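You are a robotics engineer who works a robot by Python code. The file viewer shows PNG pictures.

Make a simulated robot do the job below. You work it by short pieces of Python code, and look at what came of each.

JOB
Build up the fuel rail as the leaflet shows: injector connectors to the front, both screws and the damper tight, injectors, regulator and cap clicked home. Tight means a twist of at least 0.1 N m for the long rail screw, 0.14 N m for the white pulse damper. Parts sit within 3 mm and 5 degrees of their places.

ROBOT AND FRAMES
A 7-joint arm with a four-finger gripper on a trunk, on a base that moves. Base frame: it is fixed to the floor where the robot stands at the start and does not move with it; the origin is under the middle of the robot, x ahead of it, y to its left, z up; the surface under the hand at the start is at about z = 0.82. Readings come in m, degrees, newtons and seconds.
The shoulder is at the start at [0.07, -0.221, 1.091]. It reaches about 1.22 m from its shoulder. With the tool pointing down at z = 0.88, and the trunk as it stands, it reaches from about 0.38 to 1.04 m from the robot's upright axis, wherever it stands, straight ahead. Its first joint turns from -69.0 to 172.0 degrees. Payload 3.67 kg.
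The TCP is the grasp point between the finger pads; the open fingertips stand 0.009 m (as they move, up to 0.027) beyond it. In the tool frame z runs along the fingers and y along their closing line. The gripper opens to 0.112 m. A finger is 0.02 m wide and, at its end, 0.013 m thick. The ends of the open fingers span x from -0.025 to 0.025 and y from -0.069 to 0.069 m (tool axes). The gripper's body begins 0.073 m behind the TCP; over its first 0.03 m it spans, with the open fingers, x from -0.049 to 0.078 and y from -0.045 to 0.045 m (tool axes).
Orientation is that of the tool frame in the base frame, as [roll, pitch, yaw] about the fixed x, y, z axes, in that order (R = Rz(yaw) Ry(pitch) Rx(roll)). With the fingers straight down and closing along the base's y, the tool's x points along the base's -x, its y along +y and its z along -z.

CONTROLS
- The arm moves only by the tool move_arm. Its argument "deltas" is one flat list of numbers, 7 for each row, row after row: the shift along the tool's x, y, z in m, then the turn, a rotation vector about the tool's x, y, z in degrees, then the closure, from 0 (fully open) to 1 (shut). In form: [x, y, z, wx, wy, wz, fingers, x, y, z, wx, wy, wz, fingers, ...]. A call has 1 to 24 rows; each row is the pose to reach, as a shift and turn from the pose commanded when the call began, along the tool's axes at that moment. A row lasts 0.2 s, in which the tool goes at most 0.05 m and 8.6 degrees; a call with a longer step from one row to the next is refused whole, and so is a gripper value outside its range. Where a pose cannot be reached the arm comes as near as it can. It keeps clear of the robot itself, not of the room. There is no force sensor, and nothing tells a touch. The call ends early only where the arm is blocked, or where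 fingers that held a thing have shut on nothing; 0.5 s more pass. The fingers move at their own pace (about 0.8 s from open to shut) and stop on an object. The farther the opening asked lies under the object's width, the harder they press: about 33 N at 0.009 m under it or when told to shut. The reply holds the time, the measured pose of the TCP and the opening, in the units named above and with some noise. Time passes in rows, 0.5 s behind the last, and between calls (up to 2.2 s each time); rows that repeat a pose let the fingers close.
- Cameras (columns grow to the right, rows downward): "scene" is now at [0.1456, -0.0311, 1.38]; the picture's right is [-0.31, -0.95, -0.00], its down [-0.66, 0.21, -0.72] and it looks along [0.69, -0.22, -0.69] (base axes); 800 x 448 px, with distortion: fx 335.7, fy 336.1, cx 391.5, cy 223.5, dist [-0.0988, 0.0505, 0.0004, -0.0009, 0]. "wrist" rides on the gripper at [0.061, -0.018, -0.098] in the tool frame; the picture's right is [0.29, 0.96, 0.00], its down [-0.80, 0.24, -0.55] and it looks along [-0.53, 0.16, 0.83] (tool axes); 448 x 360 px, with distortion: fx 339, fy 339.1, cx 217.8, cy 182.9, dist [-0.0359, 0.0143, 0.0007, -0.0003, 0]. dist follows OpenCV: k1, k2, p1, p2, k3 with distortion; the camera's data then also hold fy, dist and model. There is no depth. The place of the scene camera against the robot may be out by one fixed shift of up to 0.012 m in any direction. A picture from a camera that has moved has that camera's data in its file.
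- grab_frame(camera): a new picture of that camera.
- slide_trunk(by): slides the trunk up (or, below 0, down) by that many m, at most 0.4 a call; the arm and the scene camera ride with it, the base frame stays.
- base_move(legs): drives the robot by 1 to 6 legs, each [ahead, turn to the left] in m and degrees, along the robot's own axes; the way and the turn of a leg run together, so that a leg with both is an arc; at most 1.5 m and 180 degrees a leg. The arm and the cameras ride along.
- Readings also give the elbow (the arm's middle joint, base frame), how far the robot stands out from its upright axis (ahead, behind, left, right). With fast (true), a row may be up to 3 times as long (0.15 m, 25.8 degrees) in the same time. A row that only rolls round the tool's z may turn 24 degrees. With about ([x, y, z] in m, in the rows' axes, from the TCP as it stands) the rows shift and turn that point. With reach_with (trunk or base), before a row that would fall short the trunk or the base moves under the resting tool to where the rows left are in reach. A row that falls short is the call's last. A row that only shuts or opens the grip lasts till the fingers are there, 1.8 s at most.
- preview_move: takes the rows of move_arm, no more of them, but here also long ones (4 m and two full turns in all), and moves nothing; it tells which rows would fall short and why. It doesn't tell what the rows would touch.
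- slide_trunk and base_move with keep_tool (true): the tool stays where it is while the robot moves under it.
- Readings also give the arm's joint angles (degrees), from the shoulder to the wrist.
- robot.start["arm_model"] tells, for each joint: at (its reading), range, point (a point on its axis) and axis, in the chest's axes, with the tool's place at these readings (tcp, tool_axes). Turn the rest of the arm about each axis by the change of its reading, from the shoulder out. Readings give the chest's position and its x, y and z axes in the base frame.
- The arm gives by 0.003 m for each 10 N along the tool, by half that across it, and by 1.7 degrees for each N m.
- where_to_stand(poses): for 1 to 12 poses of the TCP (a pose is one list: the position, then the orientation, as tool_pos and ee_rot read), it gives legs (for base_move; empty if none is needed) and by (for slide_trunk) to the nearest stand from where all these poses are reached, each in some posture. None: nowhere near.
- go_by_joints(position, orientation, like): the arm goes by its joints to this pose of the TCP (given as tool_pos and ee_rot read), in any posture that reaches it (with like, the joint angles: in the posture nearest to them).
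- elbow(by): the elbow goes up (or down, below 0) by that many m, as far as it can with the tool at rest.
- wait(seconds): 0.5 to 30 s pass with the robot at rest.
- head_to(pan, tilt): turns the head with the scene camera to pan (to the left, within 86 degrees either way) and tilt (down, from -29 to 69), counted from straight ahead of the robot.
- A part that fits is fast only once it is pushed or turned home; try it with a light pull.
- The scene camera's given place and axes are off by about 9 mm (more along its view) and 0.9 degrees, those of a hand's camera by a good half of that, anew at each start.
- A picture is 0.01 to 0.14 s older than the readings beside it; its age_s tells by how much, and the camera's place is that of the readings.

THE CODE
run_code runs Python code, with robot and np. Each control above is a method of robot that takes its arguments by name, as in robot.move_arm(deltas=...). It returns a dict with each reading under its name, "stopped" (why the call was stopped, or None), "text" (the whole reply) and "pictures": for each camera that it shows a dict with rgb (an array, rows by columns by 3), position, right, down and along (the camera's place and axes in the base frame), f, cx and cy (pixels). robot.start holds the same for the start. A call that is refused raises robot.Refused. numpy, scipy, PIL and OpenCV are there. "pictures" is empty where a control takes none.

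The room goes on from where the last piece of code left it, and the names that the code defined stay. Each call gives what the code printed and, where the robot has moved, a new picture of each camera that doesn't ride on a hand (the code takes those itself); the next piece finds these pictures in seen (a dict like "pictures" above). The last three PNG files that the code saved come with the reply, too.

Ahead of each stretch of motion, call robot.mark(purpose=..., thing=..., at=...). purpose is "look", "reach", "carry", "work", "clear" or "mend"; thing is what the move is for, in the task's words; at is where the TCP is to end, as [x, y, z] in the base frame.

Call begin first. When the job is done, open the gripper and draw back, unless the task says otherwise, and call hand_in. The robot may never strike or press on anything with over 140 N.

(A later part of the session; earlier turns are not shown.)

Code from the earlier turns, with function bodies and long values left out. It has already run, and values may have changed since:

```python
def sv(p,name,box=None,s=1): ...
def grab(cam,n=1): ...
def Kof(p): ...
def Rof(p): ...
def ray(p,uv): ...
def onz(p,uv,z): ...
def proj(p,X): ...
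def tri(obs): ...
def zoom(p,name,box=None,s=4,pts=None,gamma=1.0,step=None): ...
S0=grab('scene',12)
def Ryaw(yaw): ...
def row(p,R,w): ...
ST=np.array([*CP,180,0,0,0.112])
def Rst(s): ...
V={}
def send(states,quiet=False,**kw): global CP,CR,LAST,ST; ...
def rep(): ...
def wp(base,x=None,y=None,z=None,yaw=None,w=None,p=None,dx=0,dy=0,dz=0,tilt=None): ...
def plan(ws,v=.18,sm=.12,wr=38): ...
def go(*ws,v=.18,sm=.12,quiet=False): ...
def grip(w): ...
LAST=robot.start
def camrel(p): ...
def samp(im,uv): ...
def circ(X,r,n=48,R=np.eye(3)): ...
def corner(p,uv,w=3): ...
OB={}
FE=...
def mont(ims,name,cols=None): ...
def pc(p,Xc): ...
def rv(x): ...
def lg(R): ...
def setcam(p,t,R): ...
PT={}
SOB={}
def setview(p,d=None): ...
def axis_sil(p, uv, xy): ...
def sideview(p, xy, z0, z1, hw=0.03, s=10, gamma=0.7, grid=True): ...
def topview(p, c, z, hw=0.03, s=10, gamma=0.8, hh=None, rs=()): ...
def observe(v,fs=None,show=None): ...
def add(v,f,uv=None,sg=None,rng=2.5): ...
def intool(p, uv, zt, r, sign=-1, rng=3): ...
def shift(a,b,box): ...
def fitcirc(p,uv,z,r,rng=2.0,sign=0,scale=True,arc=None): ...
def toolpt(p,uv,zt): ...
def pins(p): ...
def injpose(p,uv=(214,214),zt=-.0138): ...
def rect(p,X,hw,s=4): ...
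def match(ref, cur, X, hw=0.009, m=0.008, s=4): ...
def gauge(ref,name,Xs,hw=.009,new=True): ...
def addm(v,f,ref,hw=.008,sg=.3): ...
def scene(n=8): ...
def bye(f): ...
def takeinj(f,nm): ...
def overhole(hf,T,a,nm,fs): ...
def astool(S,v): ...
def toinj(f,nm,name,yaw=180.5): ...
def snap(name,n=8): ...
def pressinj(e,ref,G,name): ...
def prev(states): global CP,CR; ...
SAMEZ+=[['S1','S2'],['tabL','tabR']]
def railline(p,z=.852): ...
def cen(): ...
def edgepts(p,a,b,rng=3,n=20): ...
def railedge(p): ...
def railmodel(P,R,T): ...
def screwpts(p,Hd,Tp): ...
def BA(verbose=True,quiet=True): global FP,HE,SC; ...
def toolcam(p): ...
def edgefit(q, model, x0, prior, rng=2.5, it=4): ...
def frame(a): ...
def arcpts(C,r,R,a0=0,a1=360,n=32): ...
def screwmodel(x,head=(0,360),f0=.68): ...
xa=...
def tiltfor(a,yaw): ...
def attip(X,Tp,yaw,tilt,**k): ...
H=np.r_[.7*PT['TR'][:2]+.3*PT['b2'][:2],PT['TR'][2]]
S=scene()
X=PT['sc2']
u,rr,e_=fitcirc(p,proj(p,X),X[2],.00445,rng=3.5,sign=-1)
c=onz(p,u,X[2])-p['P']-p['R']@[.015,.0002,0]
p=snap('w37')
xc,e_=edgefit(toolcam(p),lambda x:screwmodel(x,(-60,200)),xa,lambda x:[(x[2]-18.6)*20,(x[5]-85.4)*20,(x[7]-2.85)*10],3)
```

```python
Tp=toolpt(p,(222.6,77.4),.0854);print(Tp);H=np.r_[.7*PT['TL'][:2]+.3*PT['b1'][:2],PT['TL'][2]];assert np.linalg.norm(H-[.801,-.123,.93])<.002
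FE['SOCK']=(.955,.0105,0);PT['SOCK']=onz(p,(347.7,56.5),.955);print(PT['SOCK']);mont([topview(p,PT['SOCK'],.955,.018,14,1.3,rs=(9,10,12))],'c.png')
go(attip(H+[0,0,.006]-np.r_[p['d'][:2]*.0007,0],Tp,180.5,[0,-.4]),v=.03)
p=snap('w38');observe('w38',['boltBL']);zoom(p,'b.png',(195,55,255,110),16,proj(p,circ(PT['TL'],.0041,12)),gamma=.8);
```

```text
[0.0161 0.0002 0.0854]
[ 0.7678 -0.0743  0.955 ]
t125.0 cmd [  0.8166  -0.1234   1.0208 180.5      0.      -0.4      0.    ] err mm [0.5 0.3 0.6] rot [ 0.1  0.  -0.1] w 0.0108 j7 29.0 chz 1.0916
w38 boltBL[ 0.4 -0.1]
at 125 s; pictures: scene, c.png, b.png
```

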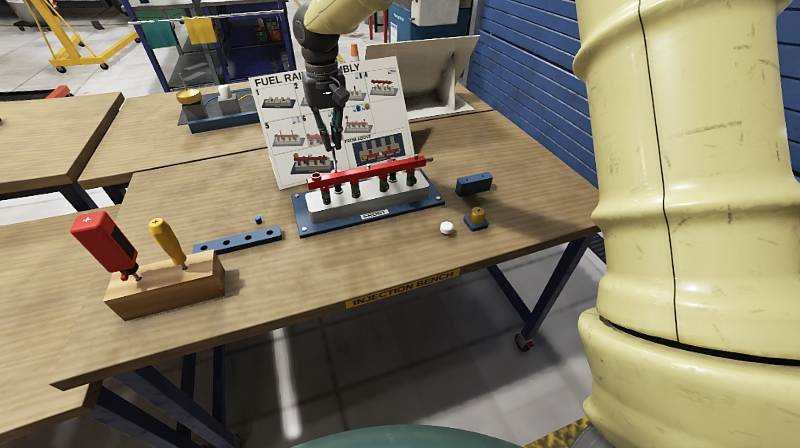

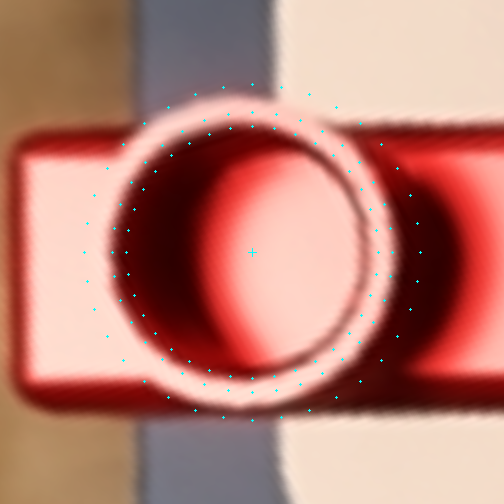

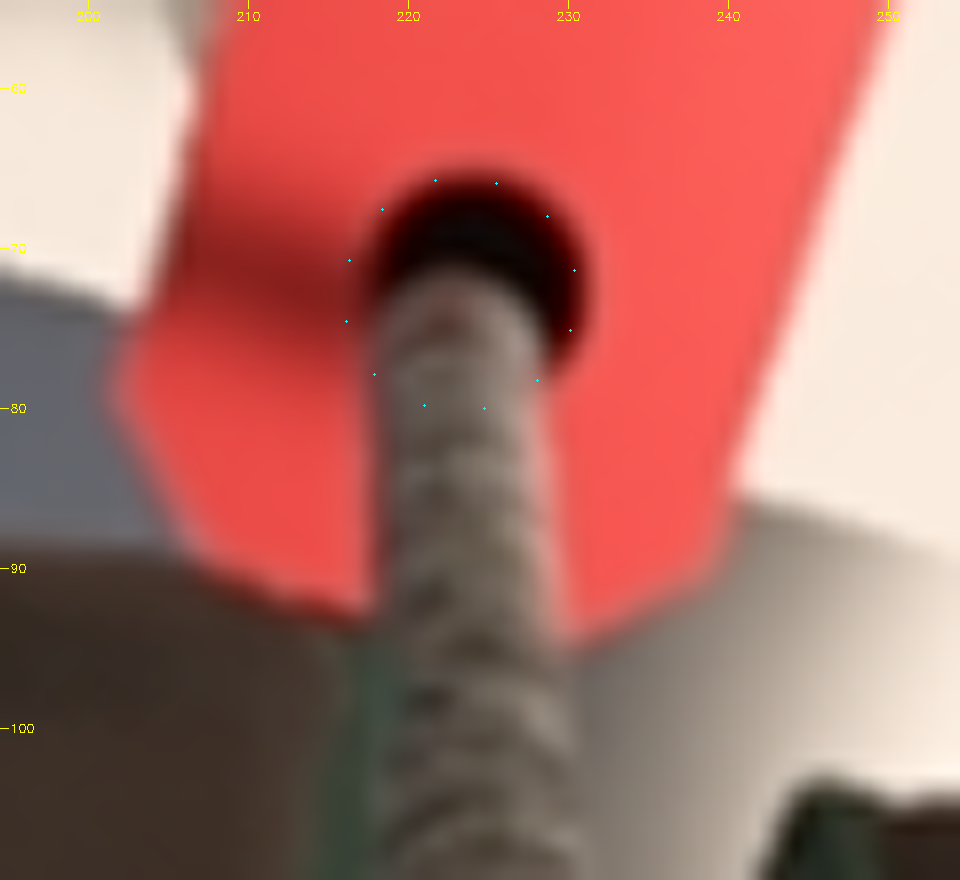

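```python
Tp=toolpt(p,(222.6,76.9),.0854);e=onz(p,(224.1,72.3),PT['TL'][2])-p['P']-p['R']@Tp;print(e*1e3);assert np.abs(e[:2]).max()<.002
go(dict(dx=e[0],dy=e[1],dz=-.004,v=.02),dict(dz=-.014,v=.02),dict(z=.9635,dx=-.0004,v=.045))
p=snap('w39');zoom(p,'a.png',(160,40,300,180),6,gamma=.7);print(shift(V['w38'],p,(217,117,238,141)))
```

```text
[-0.9738  0.7063 -6.4127]
t127.8 cmd [  0.8152  -0.1227   0.9635 180.5      0.      -0.4      0.    ] err mm [ 1.  -0.5  1.1] rot [0.1 0.  0. ] w 0.0108 j7 30.2 chz 1.0906
[ 0.05 -0.07  0.98]
at 128 s; pictures: scene, a.png
```

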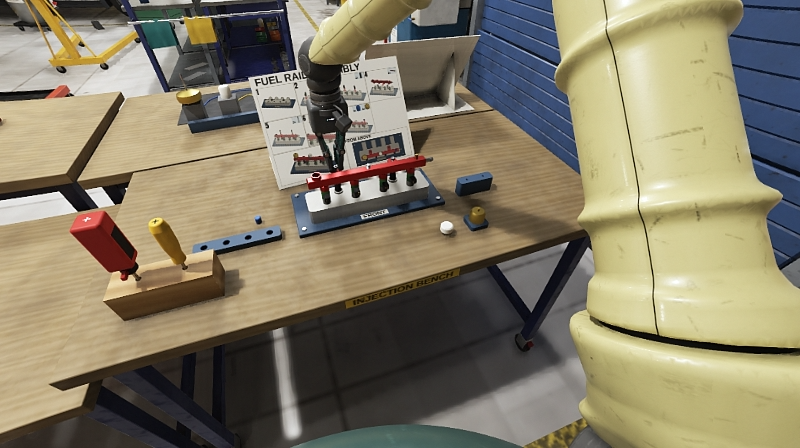

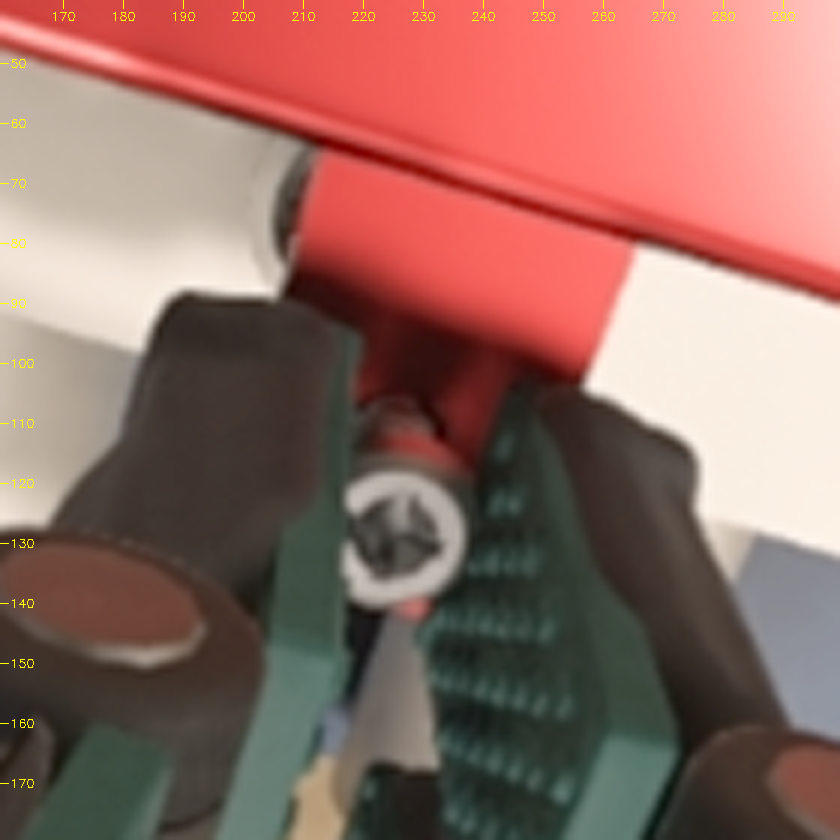

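```python
robot.mark(purpose='clear',thing='second rail screw',at=[*ST[:2],1.0])
send([wp(ST,z=.9615),wp(ST,z=.9615,w=.026)])
p=snap('w40');mont([sideview(scene(),H,.91,.96,.025,10),sideview(p,H,.91,.96,.025,10),topview(p,H,.9395,.01,25,1)],'b.png')
D=onz(S0,(138,278.4),.8865);print(D)
robot.mark(purpose='reach',thing='power screwdriver',at=[D[0],D[1],1.022])
go(dict(dz=.04,v=.1),dict(p=[.77,-.01,1.06],yaw=205,tilt=[0,0],w=.07),dict(p=[.70,.165,1.085],yaw=240,w=.08),v=.2)
p=snap('w41');zoom(p,'a.png',None,3,gamma=.8);
```

```text
t128.5 cmd [  0.8152  -0.1227   0.9615 180.5      0.      -0.4      0.026 ] err mm [-0.8  0.5  0.4] rot [0.1 0.  0. ] w 0.0259 j7 30.2 chz 1.0906
[0.6426 0.3068 0.8865]
t131.5 cmd [  0.7     0.165   1.085 240.      0.      0.      0.08 ] err mm [-0.1  0.2 -0.5] rot [-0.24 -0.21  0.  ] w 0.079 j7 -3.1 chz 1.0909
at 131 s; pictures: scene, b.png, a.png
```

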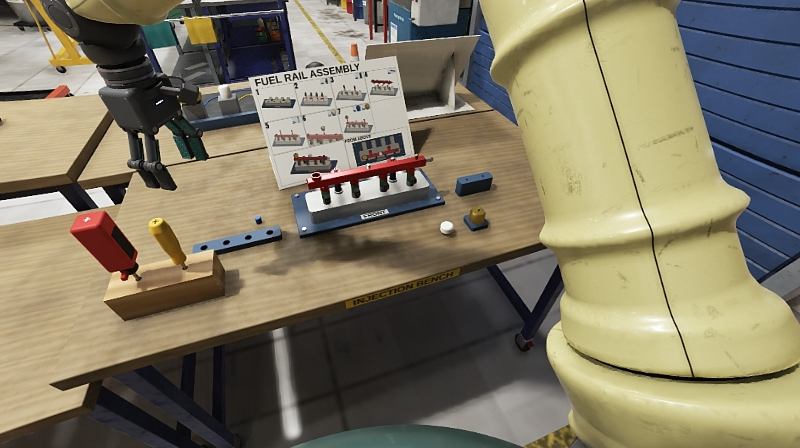

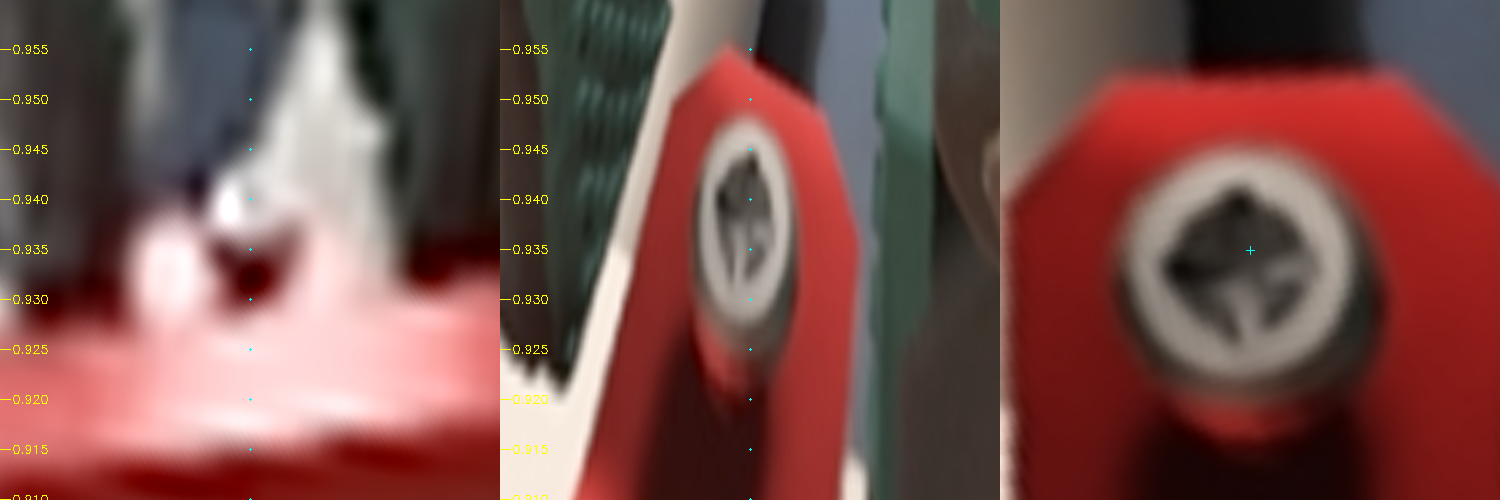

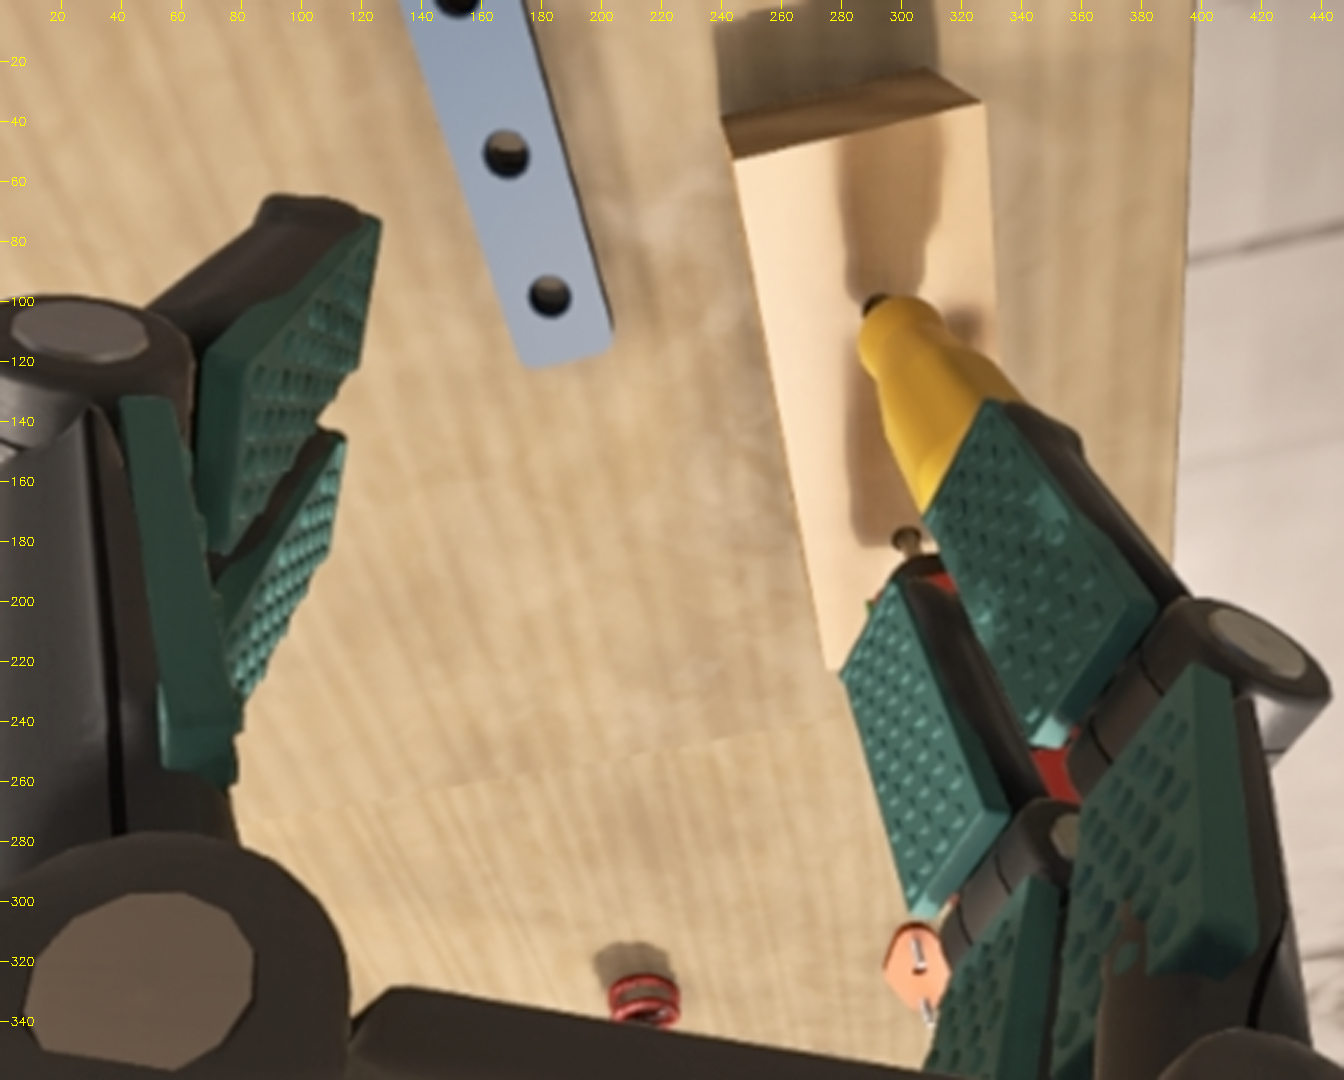

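```python
go(dict(p=[.647,.255,1.087],yaw=270.5,w=.075),v=.15)
p=snap('w42');zoom(p,'a.png',None,3,gamma=.8);
```

```text
t133.1 cmd [  0.647   0.255   1.087 270.5     0.      0.      0.075] err mm [ 0.4 -2.2  0.3] rot [-0.1 -0.  -0.1] w 0.076 j7 -22.7 chz 1.091
at 133 s; pictures: scene, a.png
```

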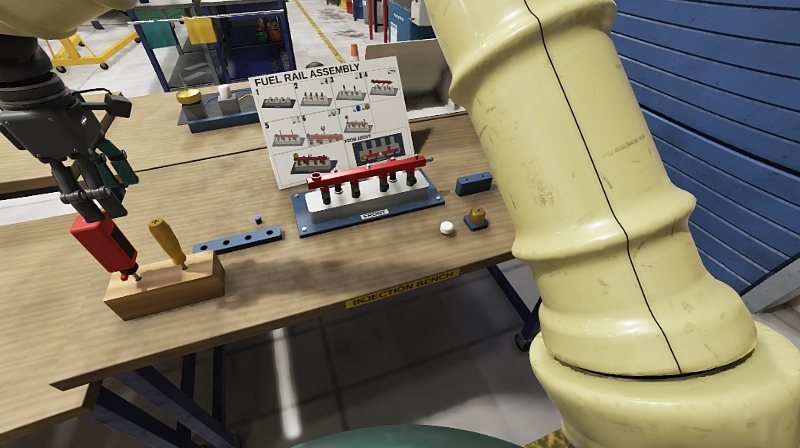

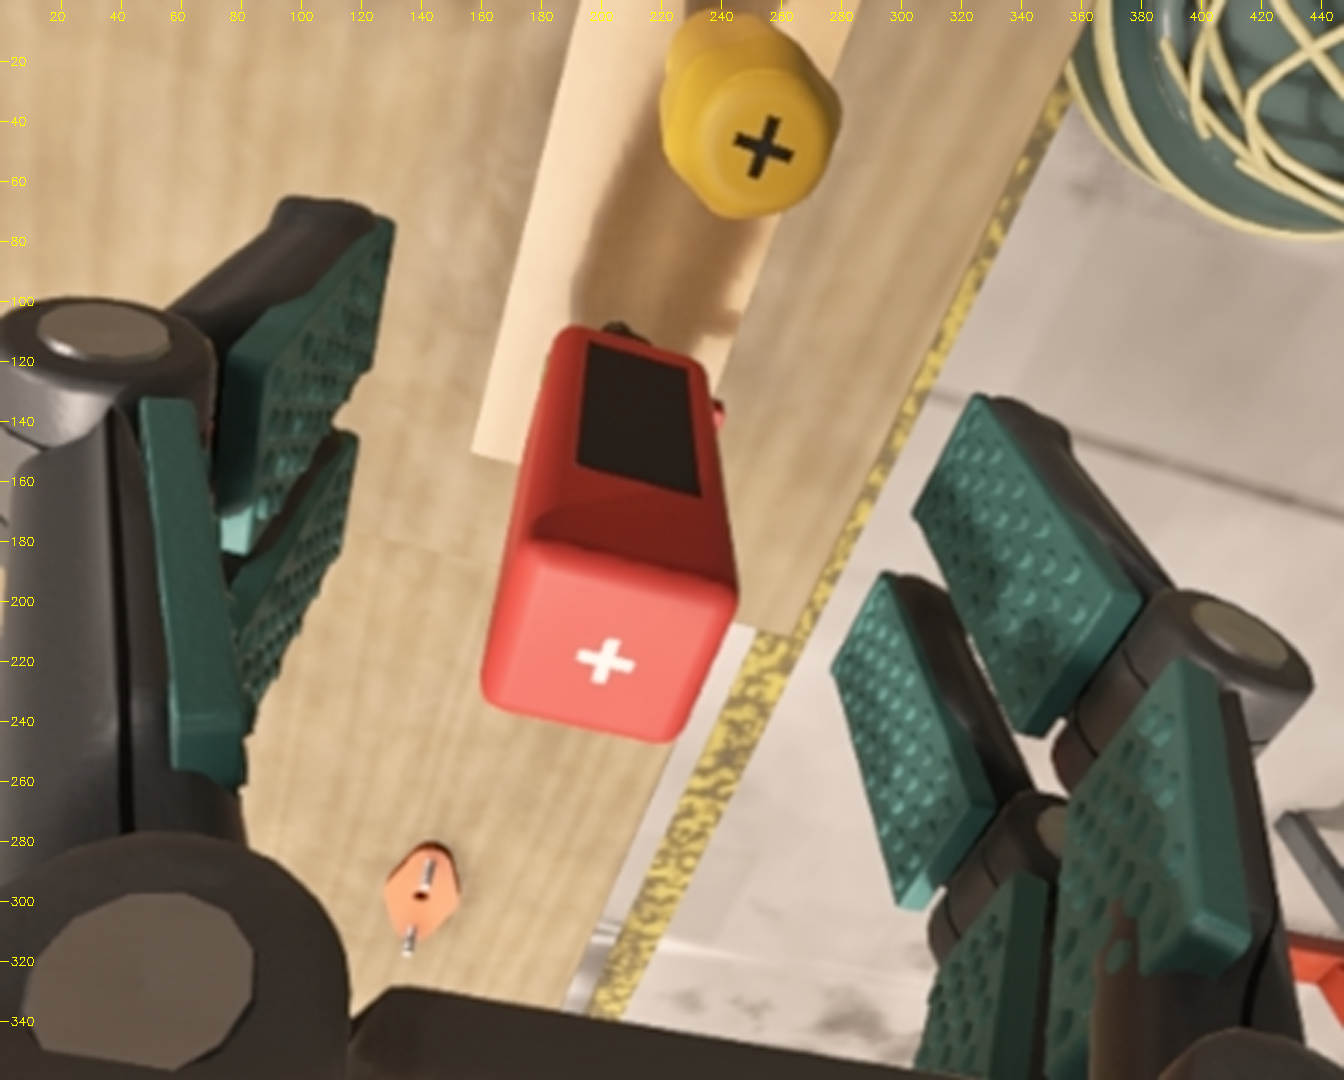

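```python
def blob(p,uv,r=13,ch=2,th=190):
    u,v=int(uv[0]),int(uv[1]);im=p['rgb'][v-r:v+r+1,u-r:u+r+1,ch].astype(float);lo=np.median(im);w=np.clip((im-lo)/(im.max()-lo)-.3,0,.4);Y,X=np.mgrid[v-r:v+r+1,u-r:u+r+1];return np.array([(w*X).sum(),(w*Y).sum()])/w.sum()
u=blob(p,(201,220));X,er=tri([(p,u),(S0,(86.5,218.7))]);print(u,X,er)
print(tri([(V['w41'],(302,180.3)),(S0,(138,278.4))]))
assert np.linalg.norm(X-[.6426,.307,1.042])<.005
OB['w42','drv']=(u,.2);SOB['drv']=(np.array([86.5,218.7]),.4);PT['drv']=X
OB['w41','dhole']=(np.array([302,180.3]),.4);SOB['dhole']=(np.array([138,278.4]),.4);PT['dhole']=D.copy();OB['w41','blk']=(corner(V['w41'],(244,53.3)),.5);SAMEZ.append(['blk','dhole'])
go(dict(p=[X[0],X[1],1.081],w=.064),v=.1)
p=snap('w43');u=blob(p,proj(p,X),15);OB['w43','drv']=(u,.2);BA(['drv','dhole']);print(p['d'])
zoom(p,'a.png',None,2,gamma=.8);mont([topview(V[v],PT['drv'],PT['drv'][2],.03,10,1) for v in('w42','w43')],'b.png')
```

```text
[201.3819 219.7787] [0.6389 0.3039 1.0451] [array([-0.2,  1.4]), array([0.7, 0.1])]
(array([0.6389, 0.3046, 0.8902]), [array([-0. , -0.2]), array([-0.1, -0. ])])
Traceback (most recent call last):
  File "code71", line 6, in <module>
    assert np.linalg.norm(X-[.6426,.307,1.042])<.005
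           ^^^^^^^^^^^^^^^^^^^^^^^^^^^^^^^^^^^^^^^^^
AssertionError
at 133 s; pictures: none, as the robot has not moved
```

```python
OB['w42','drv']=(u,.2);SOB['drv']=(np.array([86.5,218.7]),.6);PT['drv']=X
OB['w41','dhole']=(np.array([302,180.3]),.4);SOB['dhole']=(np.array([138,278.4]),.6);PT['dhole']=np.array([.64,.305,.888]);OB['w41','blk']=(corner(V['w41'],(244,53.3)),.5);SAMEZ.append(['blk','dhole'])
go(dict(p=[X[0],X[1]+.002,1.084],w=.064),v=.1)
p=snap('w43');u=blob(p,proj(p,X),15);OB['w43','drv']=(u,.2);BA(['drv','dhole']);print(p['d'])
zoom(p,'a.png',None,2,u,gamma=.8);mont([topview(V[v],PT['drv'],PT['drv'][2],.03,10,1) for v in('w42','w43')],'b.png')
```

```text
t134.7 cmd [  0.6389   0.3059   1.084  270.5      0.       0.       0.064 ] err mm [-0.5 -0.5  1. ] rot [-0.2  0.1 -0.1] w 0.0625 j7 -22.0 chz 1.0911
HE [ 5.19 -1.85 -3.52 -0.48  0.32 -0.35] rms 0.36 bad []
dhole [0.6391 0.3058 0.8885] [0.57 0.89 0.96]
drv [0.6382 0.3054 1.0438] [0.4  0.83 1.37]
[ 0.5542 -0.8357  0.0939 -0.0734  0.0715 -0.091 ]
at 135 s; pictures: scene, a.png, b.png
```

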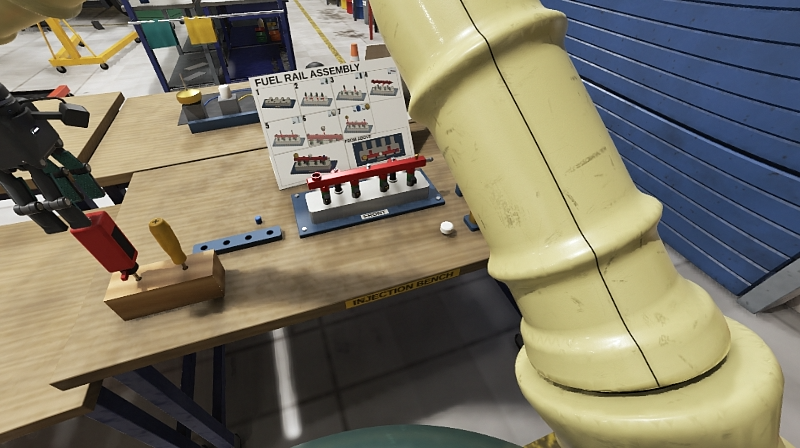

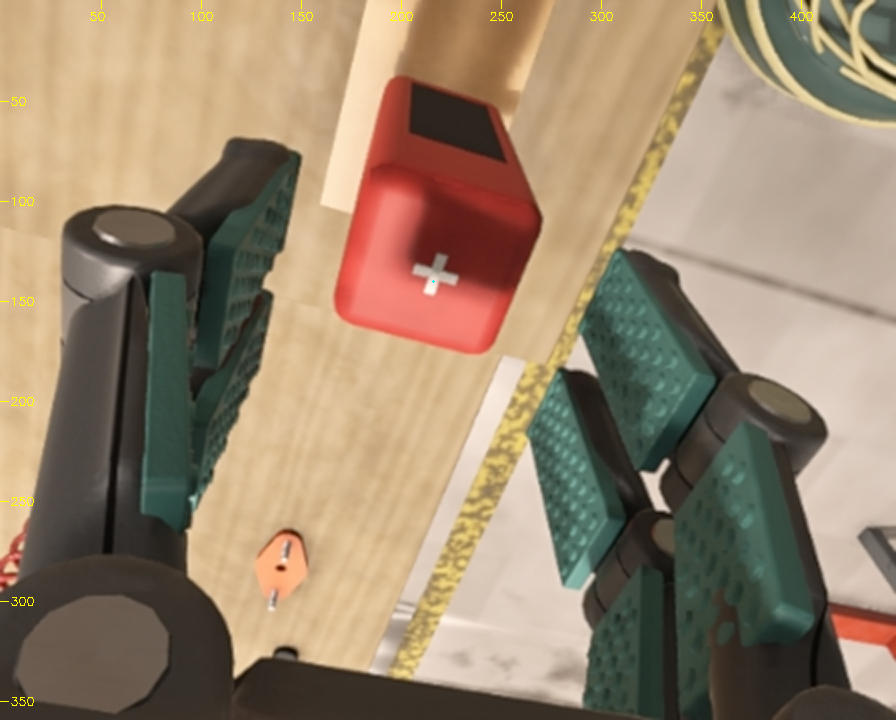

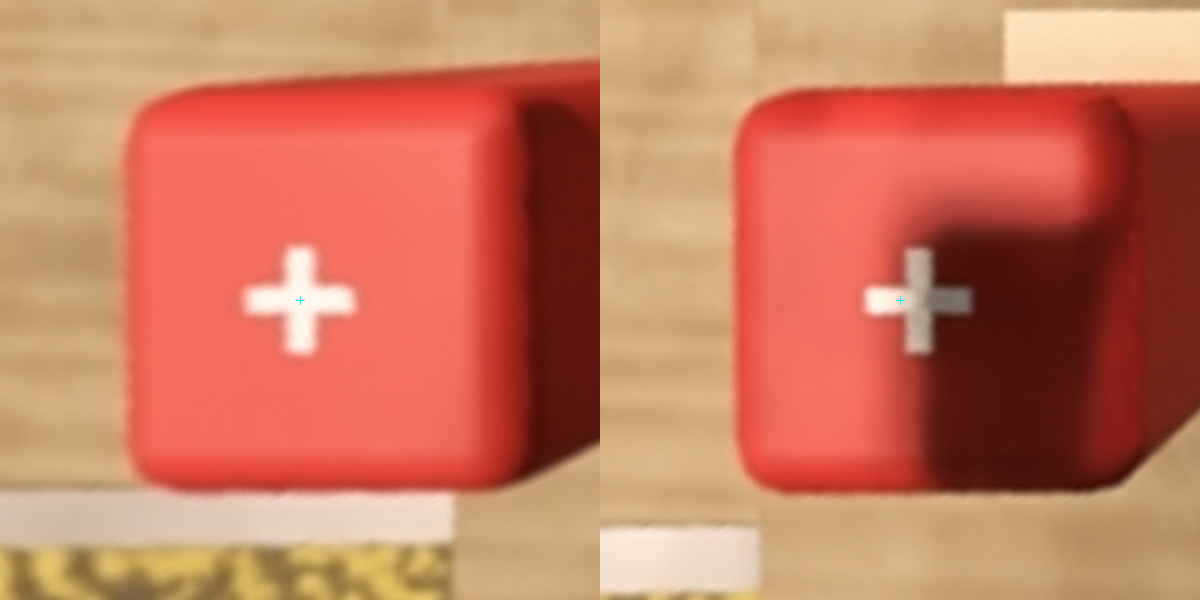

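```python
OB['w43','drv']=(proj(p,PT['drv']+[0,-.0019,0]),.2);BA(['drv','dhole']);print(p['d'])
X=onz(p,OB['w43','drv'][0],PT['drv'][2]);c=X-p['P']-p['R']@[-.006,0,0];print(c);assert np.abs(c[:2]).max()<.01 and abs(X[2]-1.045)<.004
go(dict(dx=c[0],dy=c[1],dz=-.02,yaw=270.3),dict(z=X[2]-.02,w=.056),v=.07)
snap('w44');grip(0);DP=ST.copy()
p=snap('g5');mont([zoom(V[v],None,(120,20,340,320),3,gamma=.7) for v in('w44','g5')],'a.png')
```

```text
HE [ 5.1  -1.83 -3.47 -0.47  0.33 -0.35] rms 0.36 bad []
dhole [0.6392 0.3055 0.8887] [0.58 0.89 0.96]
drv [0.6383 0.3038 1.0447] [0.4  0.76 1.29]
[ 0.536  -0.2928  0.3912 -0.065   0.0719 -0.0908]
[-0.0012 -0.0078 -0.0397]
t136.4 cmd [  0.6377   0.2981   1.0247 270.3      0.       0.       0.056 ] err mm [-0.7 -0.8  2.1] rot [-0.1  0.1  0.1] w 0.0571 j7 -20.4 chz 1.0909
t137.7 cmd [  0.6377   0.2981   1.0247 270.3      0.       0.       0.    ] err mm [-0.5 -0.8  0.2] rot [-0.1  0.1  0.1] w 0.042 j7 -20.4 chz 1.0909
at 138 s; pictures: scene, a.png
```

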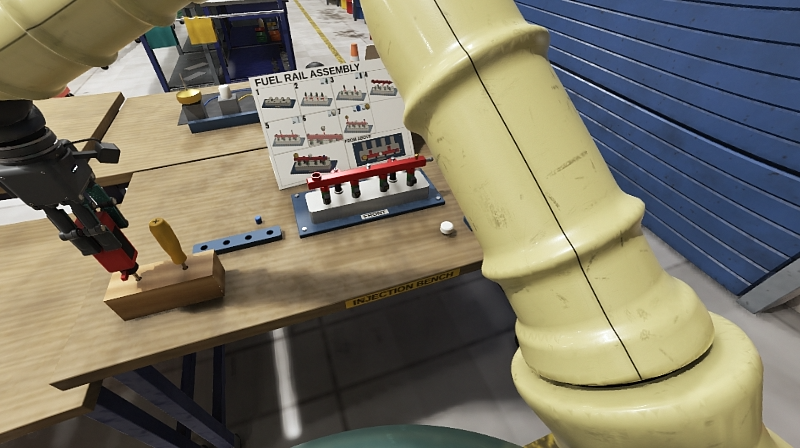

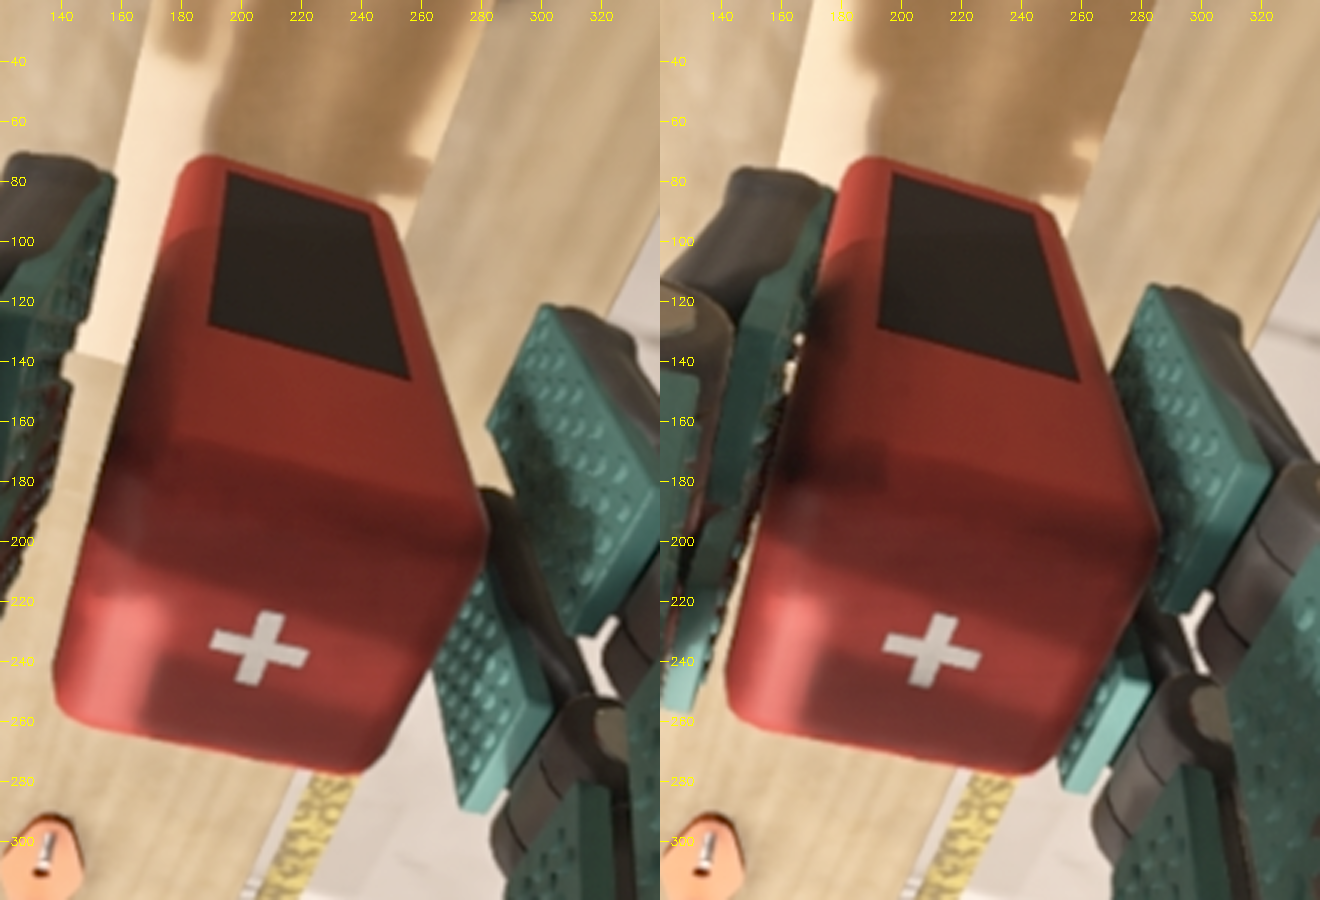

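```python
ws=[dict(dz=.095,v=.09),dict(p=[.73,.275,1.16]),dict(p=[.798,-.04,1.185]),dict(p=[.801,-.129,1.175],v=.13)]
print(prev(plan(ws,.2)[:24]))
robot.mark(purpose='carry',thing='power screwdriver',at=[.801,-.129,1.12])
go(*ws,v=.2)
p=snap('w45');zoom(p,'a.png',None,3,gamma=.8)
S=scene();X=p['P']+p['R']@[-.006,0,.1];mont([sideview(S,X,.92,1.12,.04,5),zoom(S,None,(300,60,370,190),8)],'b.png');print(LAST['text'])
```

```text
every row is in reach
t142.4 cmd [  0.801  -0.129   1.175 270.3     0.      0.      0.   ] err mm [ 1.7 -1.1 -0.3] rot [-0.1 -0.2 -0.1] w 0.042 j7 -49.6 chz 1.0909
t: 142.4
tool_pos: [0.8027, -0.1301, 1.1747]
ee_rot: [-179.8, -0.1, -89.8]
grip_width: 0.042
joint angles: [136.4, 25.7, 51.5, 83.2, -47.9, -83.9, -49.6]
elbow: [0.4161, -0.4227, 1.4243]
joints allow a turn about the tool's z of: [260.0, -130.0]
trunk travel left (down, up): [-0.539, 0.301]
robot x, y, heading: [0.0047, 0.0009, -0.2]
stands out: [0.858, 0.28, 0.3, 0.52]
chest position: [-0.0005, 0.0004, 1.0909]
chest axes: [[1.0, 0.0001, -0.0005], [-0.0001, 1.0, 0.0002], [0.0005, -0.0002, 1.0]]
head pan, tilt: [-17.9, 43.7]
at 142 s; pictures: scene, a.png, b.png
```

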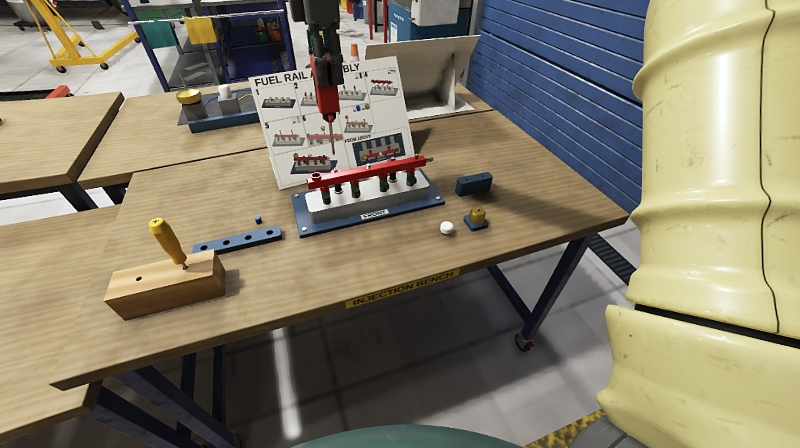

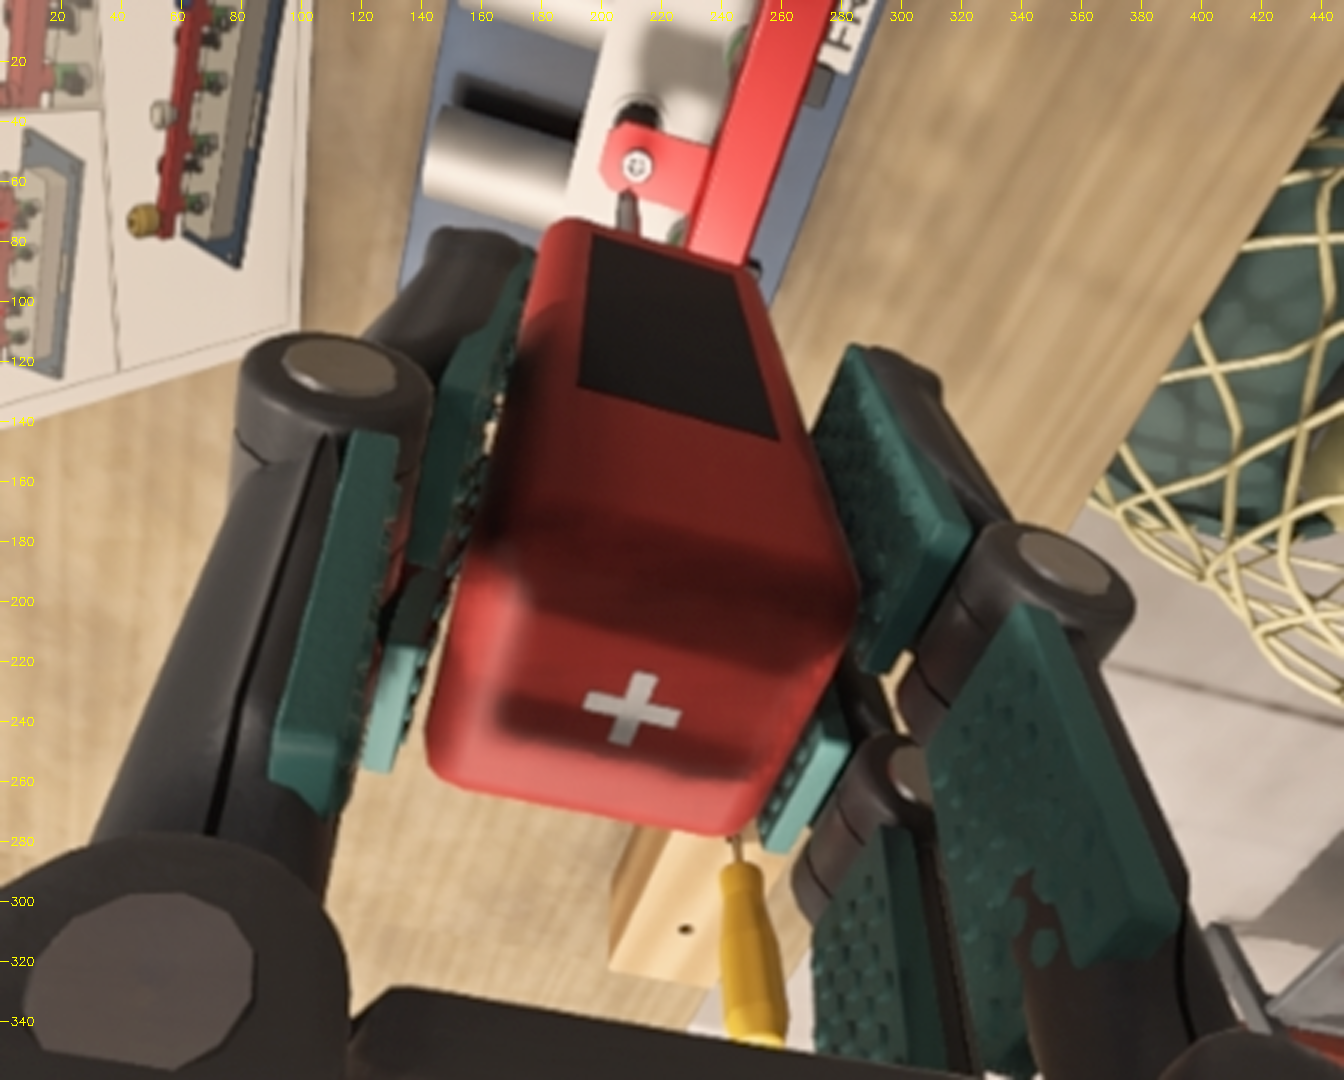

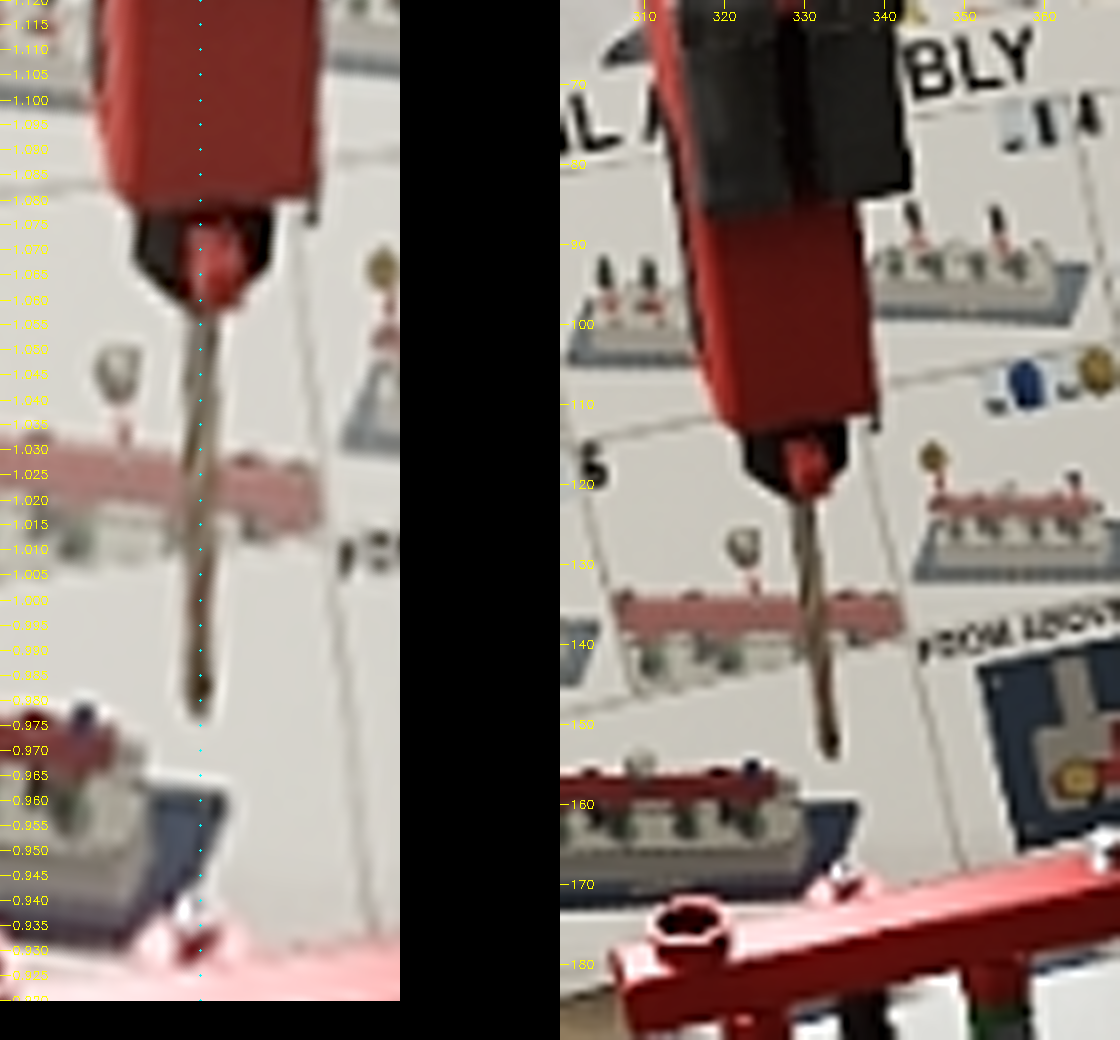

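```python
Bt=toolpt(p,(208.5,63.2),.199);print(Bt,toolpt(p,(210.3,235.8),-.020))
u,rr,e_=fitcirc(p,(211.7,55),.939,.0046,sign=-1);HL=onz(p,u,.939);print(u,rr,e_,HL);assert np.linalg.norm(HL[:2]-PT['b1'][:2])<.003
e=HL-p['P']-p['R']@Bt;print(e*1e3);assert np.abs(e[:2]).max()<.004 and -.04<e[2]<-.03
i0=zoom(p,None,(192,42,228,84),16,[(208.5,63.2),u])
go(dict(dx=e[0],dy=e[1],dz=e[2]+.008),v=.05)
p=snap('w46');S=scene();mont([i0,zoom(p,None,(192,42,228,84),16),sideview(S,PT['b1'],.92,.985,.02,10)],'a.png')
```

```text
[-0.0062 -0.0029  0.199 ] [-0.0051  0.0004 -0.02  ]
[211.9103  55.1568] 0.004489433371339952 0.09740995313764211 [ 0.8025 -0.1232  0.939 ]
[ -3.0082   0.5882 -36.7731]
t143.9 cmd [  0.798   -0.1284   1.1462 270.3      0.       0.       0.    ] err mm [-2.2 -0.3 -0.3] rot [-0.2 -0.2 -0.1] w 0.042 j7 -48.6 chz 1.0909
at 144 s; pictures: scene, a.png
```

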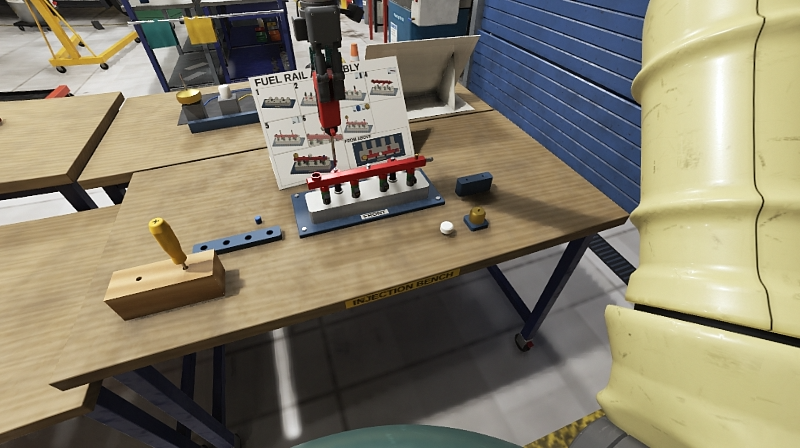

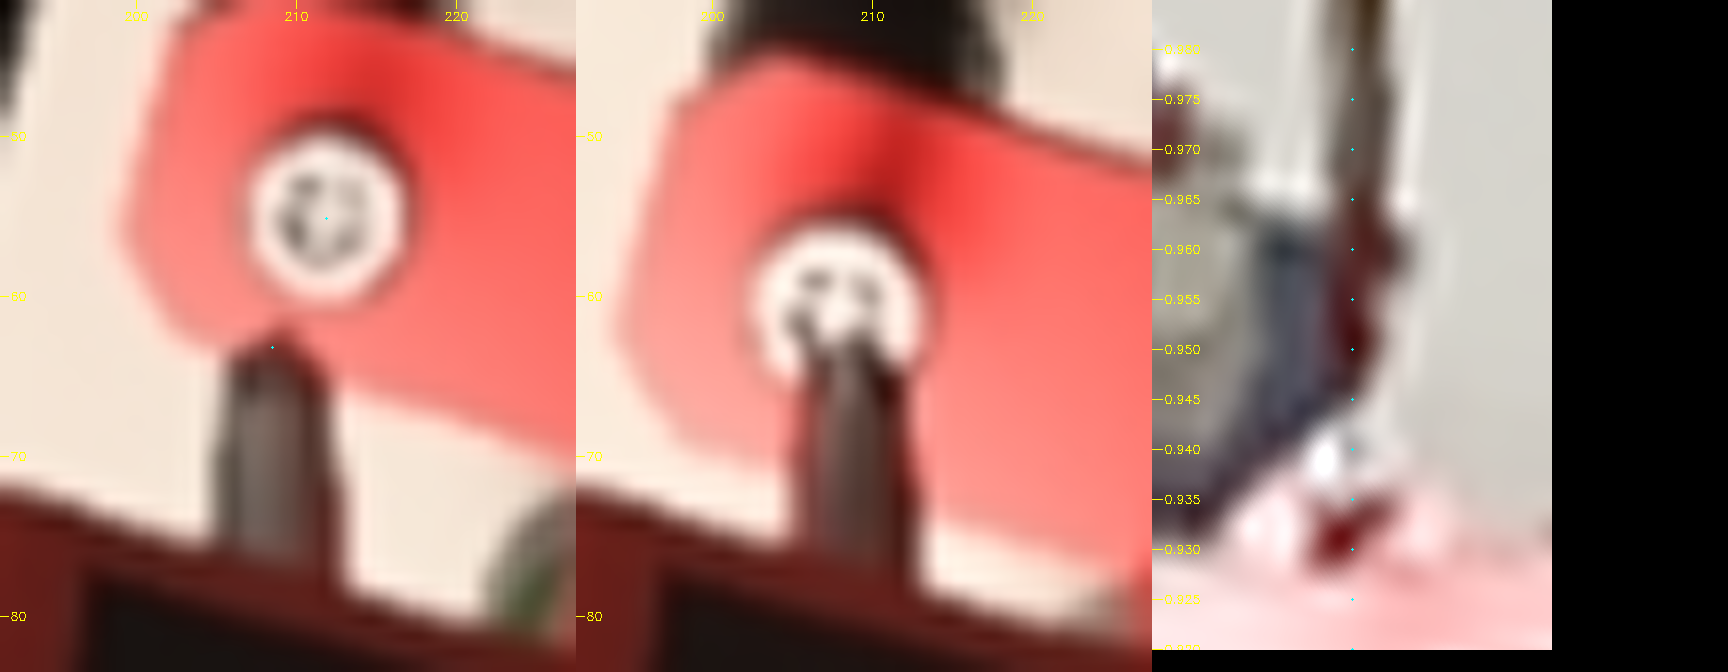

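```python
Bt=toolpt(p,(208.5,63.4),.199);e=onz(p,(207.7,61.1),.939)-p['P']-p['R']@Bt;print(e*1e3);assert np.abs(e[:2]).max()<.003
robot.mark(purpose='work',thing='left rail screw',at=[*ST[:2],1.128])
go(dict(dx=e[0],dy=e[1],dz=e[2]+.0005),v=.02)
p=snap('w47');S=scene();mont([zoom(p,None,(192,42,228,84),16,[(208.5,63.4)]),sideview(S,PT['b1'],.92,.985,.02,10)],'a.png')
```

```text
[ 0.7992  0.2087 -7.9766]
t145.1 cmd [  0.7988  -0.1282   1.1388 270.3      0.       0.       0.    ] err mm [-1.6 -1.4 -0.6] rot [-0.1 -0.2 -0.1] w 0.042 j7 -48.5 chz 1.0909
at 145 s; pictures: scene, a.png
```

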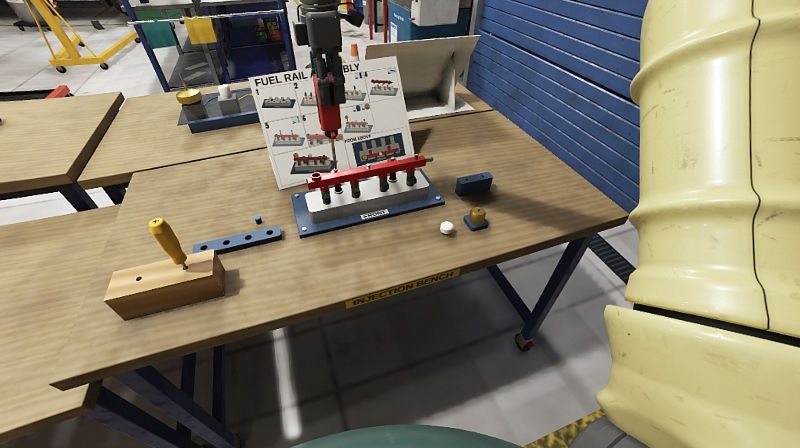

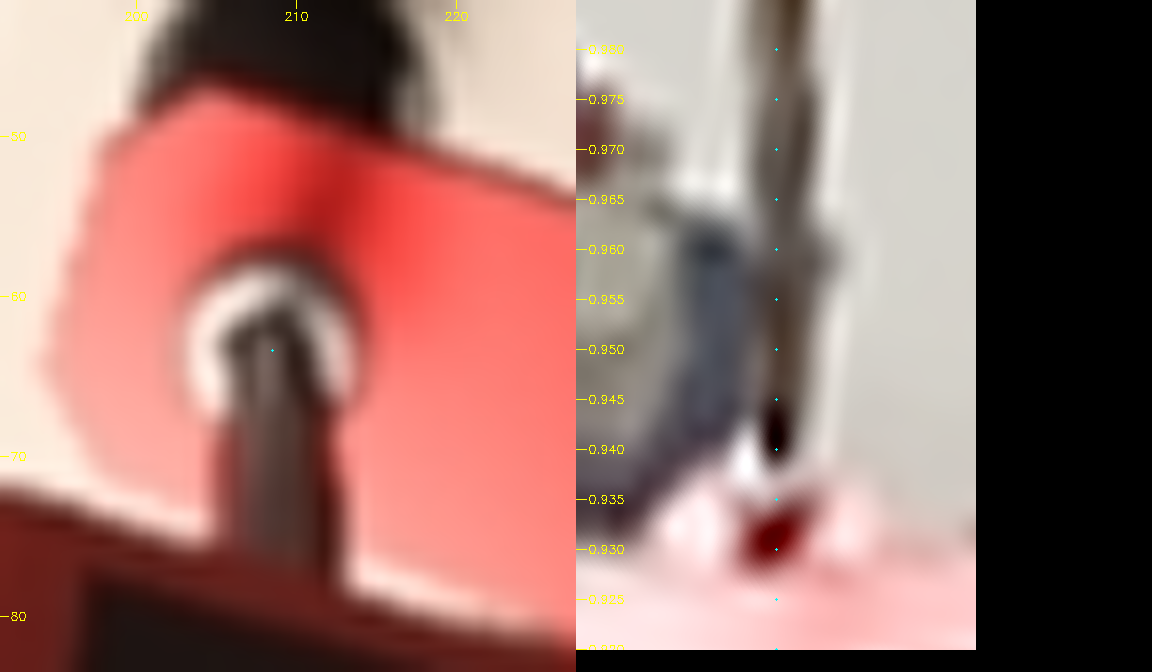

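```python
Sref=S
def drvz(Sref,S,u0):
    a=shift(Sref,S,(u0-12,120,u0+12,138));b=shift(Sref,S,(358,205,392,222));print('driver down mm %.2f'%((a[1]-b[1])/(proj(S,[.8,-.12,1.02])[1]-proj(S,[.8,-.12,1.03])[1])*10),a,b)
send(plan([dict(dz=-.0075)],.012)+[wp(ST,dz=-.0075)]*3)
p=snap('w48');S=scene();drvz(Sref,S,331);print(shift(V['w47'],p,(190,220,230,252)))
mont([zoom(p,None,(192,42,228,84),16,[(208.5,63.4)]),sideview(S,PT['b1'],.92,.985,.02,10)],'a.png')
```

```text
t146.8 cmd [  0.7988  -0.1282   1.1313 270.3      0.       0.       0.    ] err mm [-1.  -0.7  4.6] rot [-0.3  0.1  0.1] w 0.042 j7 -48.7 chz 1.0907
driver down mm 3.88 [0.16 1.58 0.94] [-0.    0.01  1.  ]
[-0.01  0.02  1.  ]
at 155 s; pictures: scene, a.png
```

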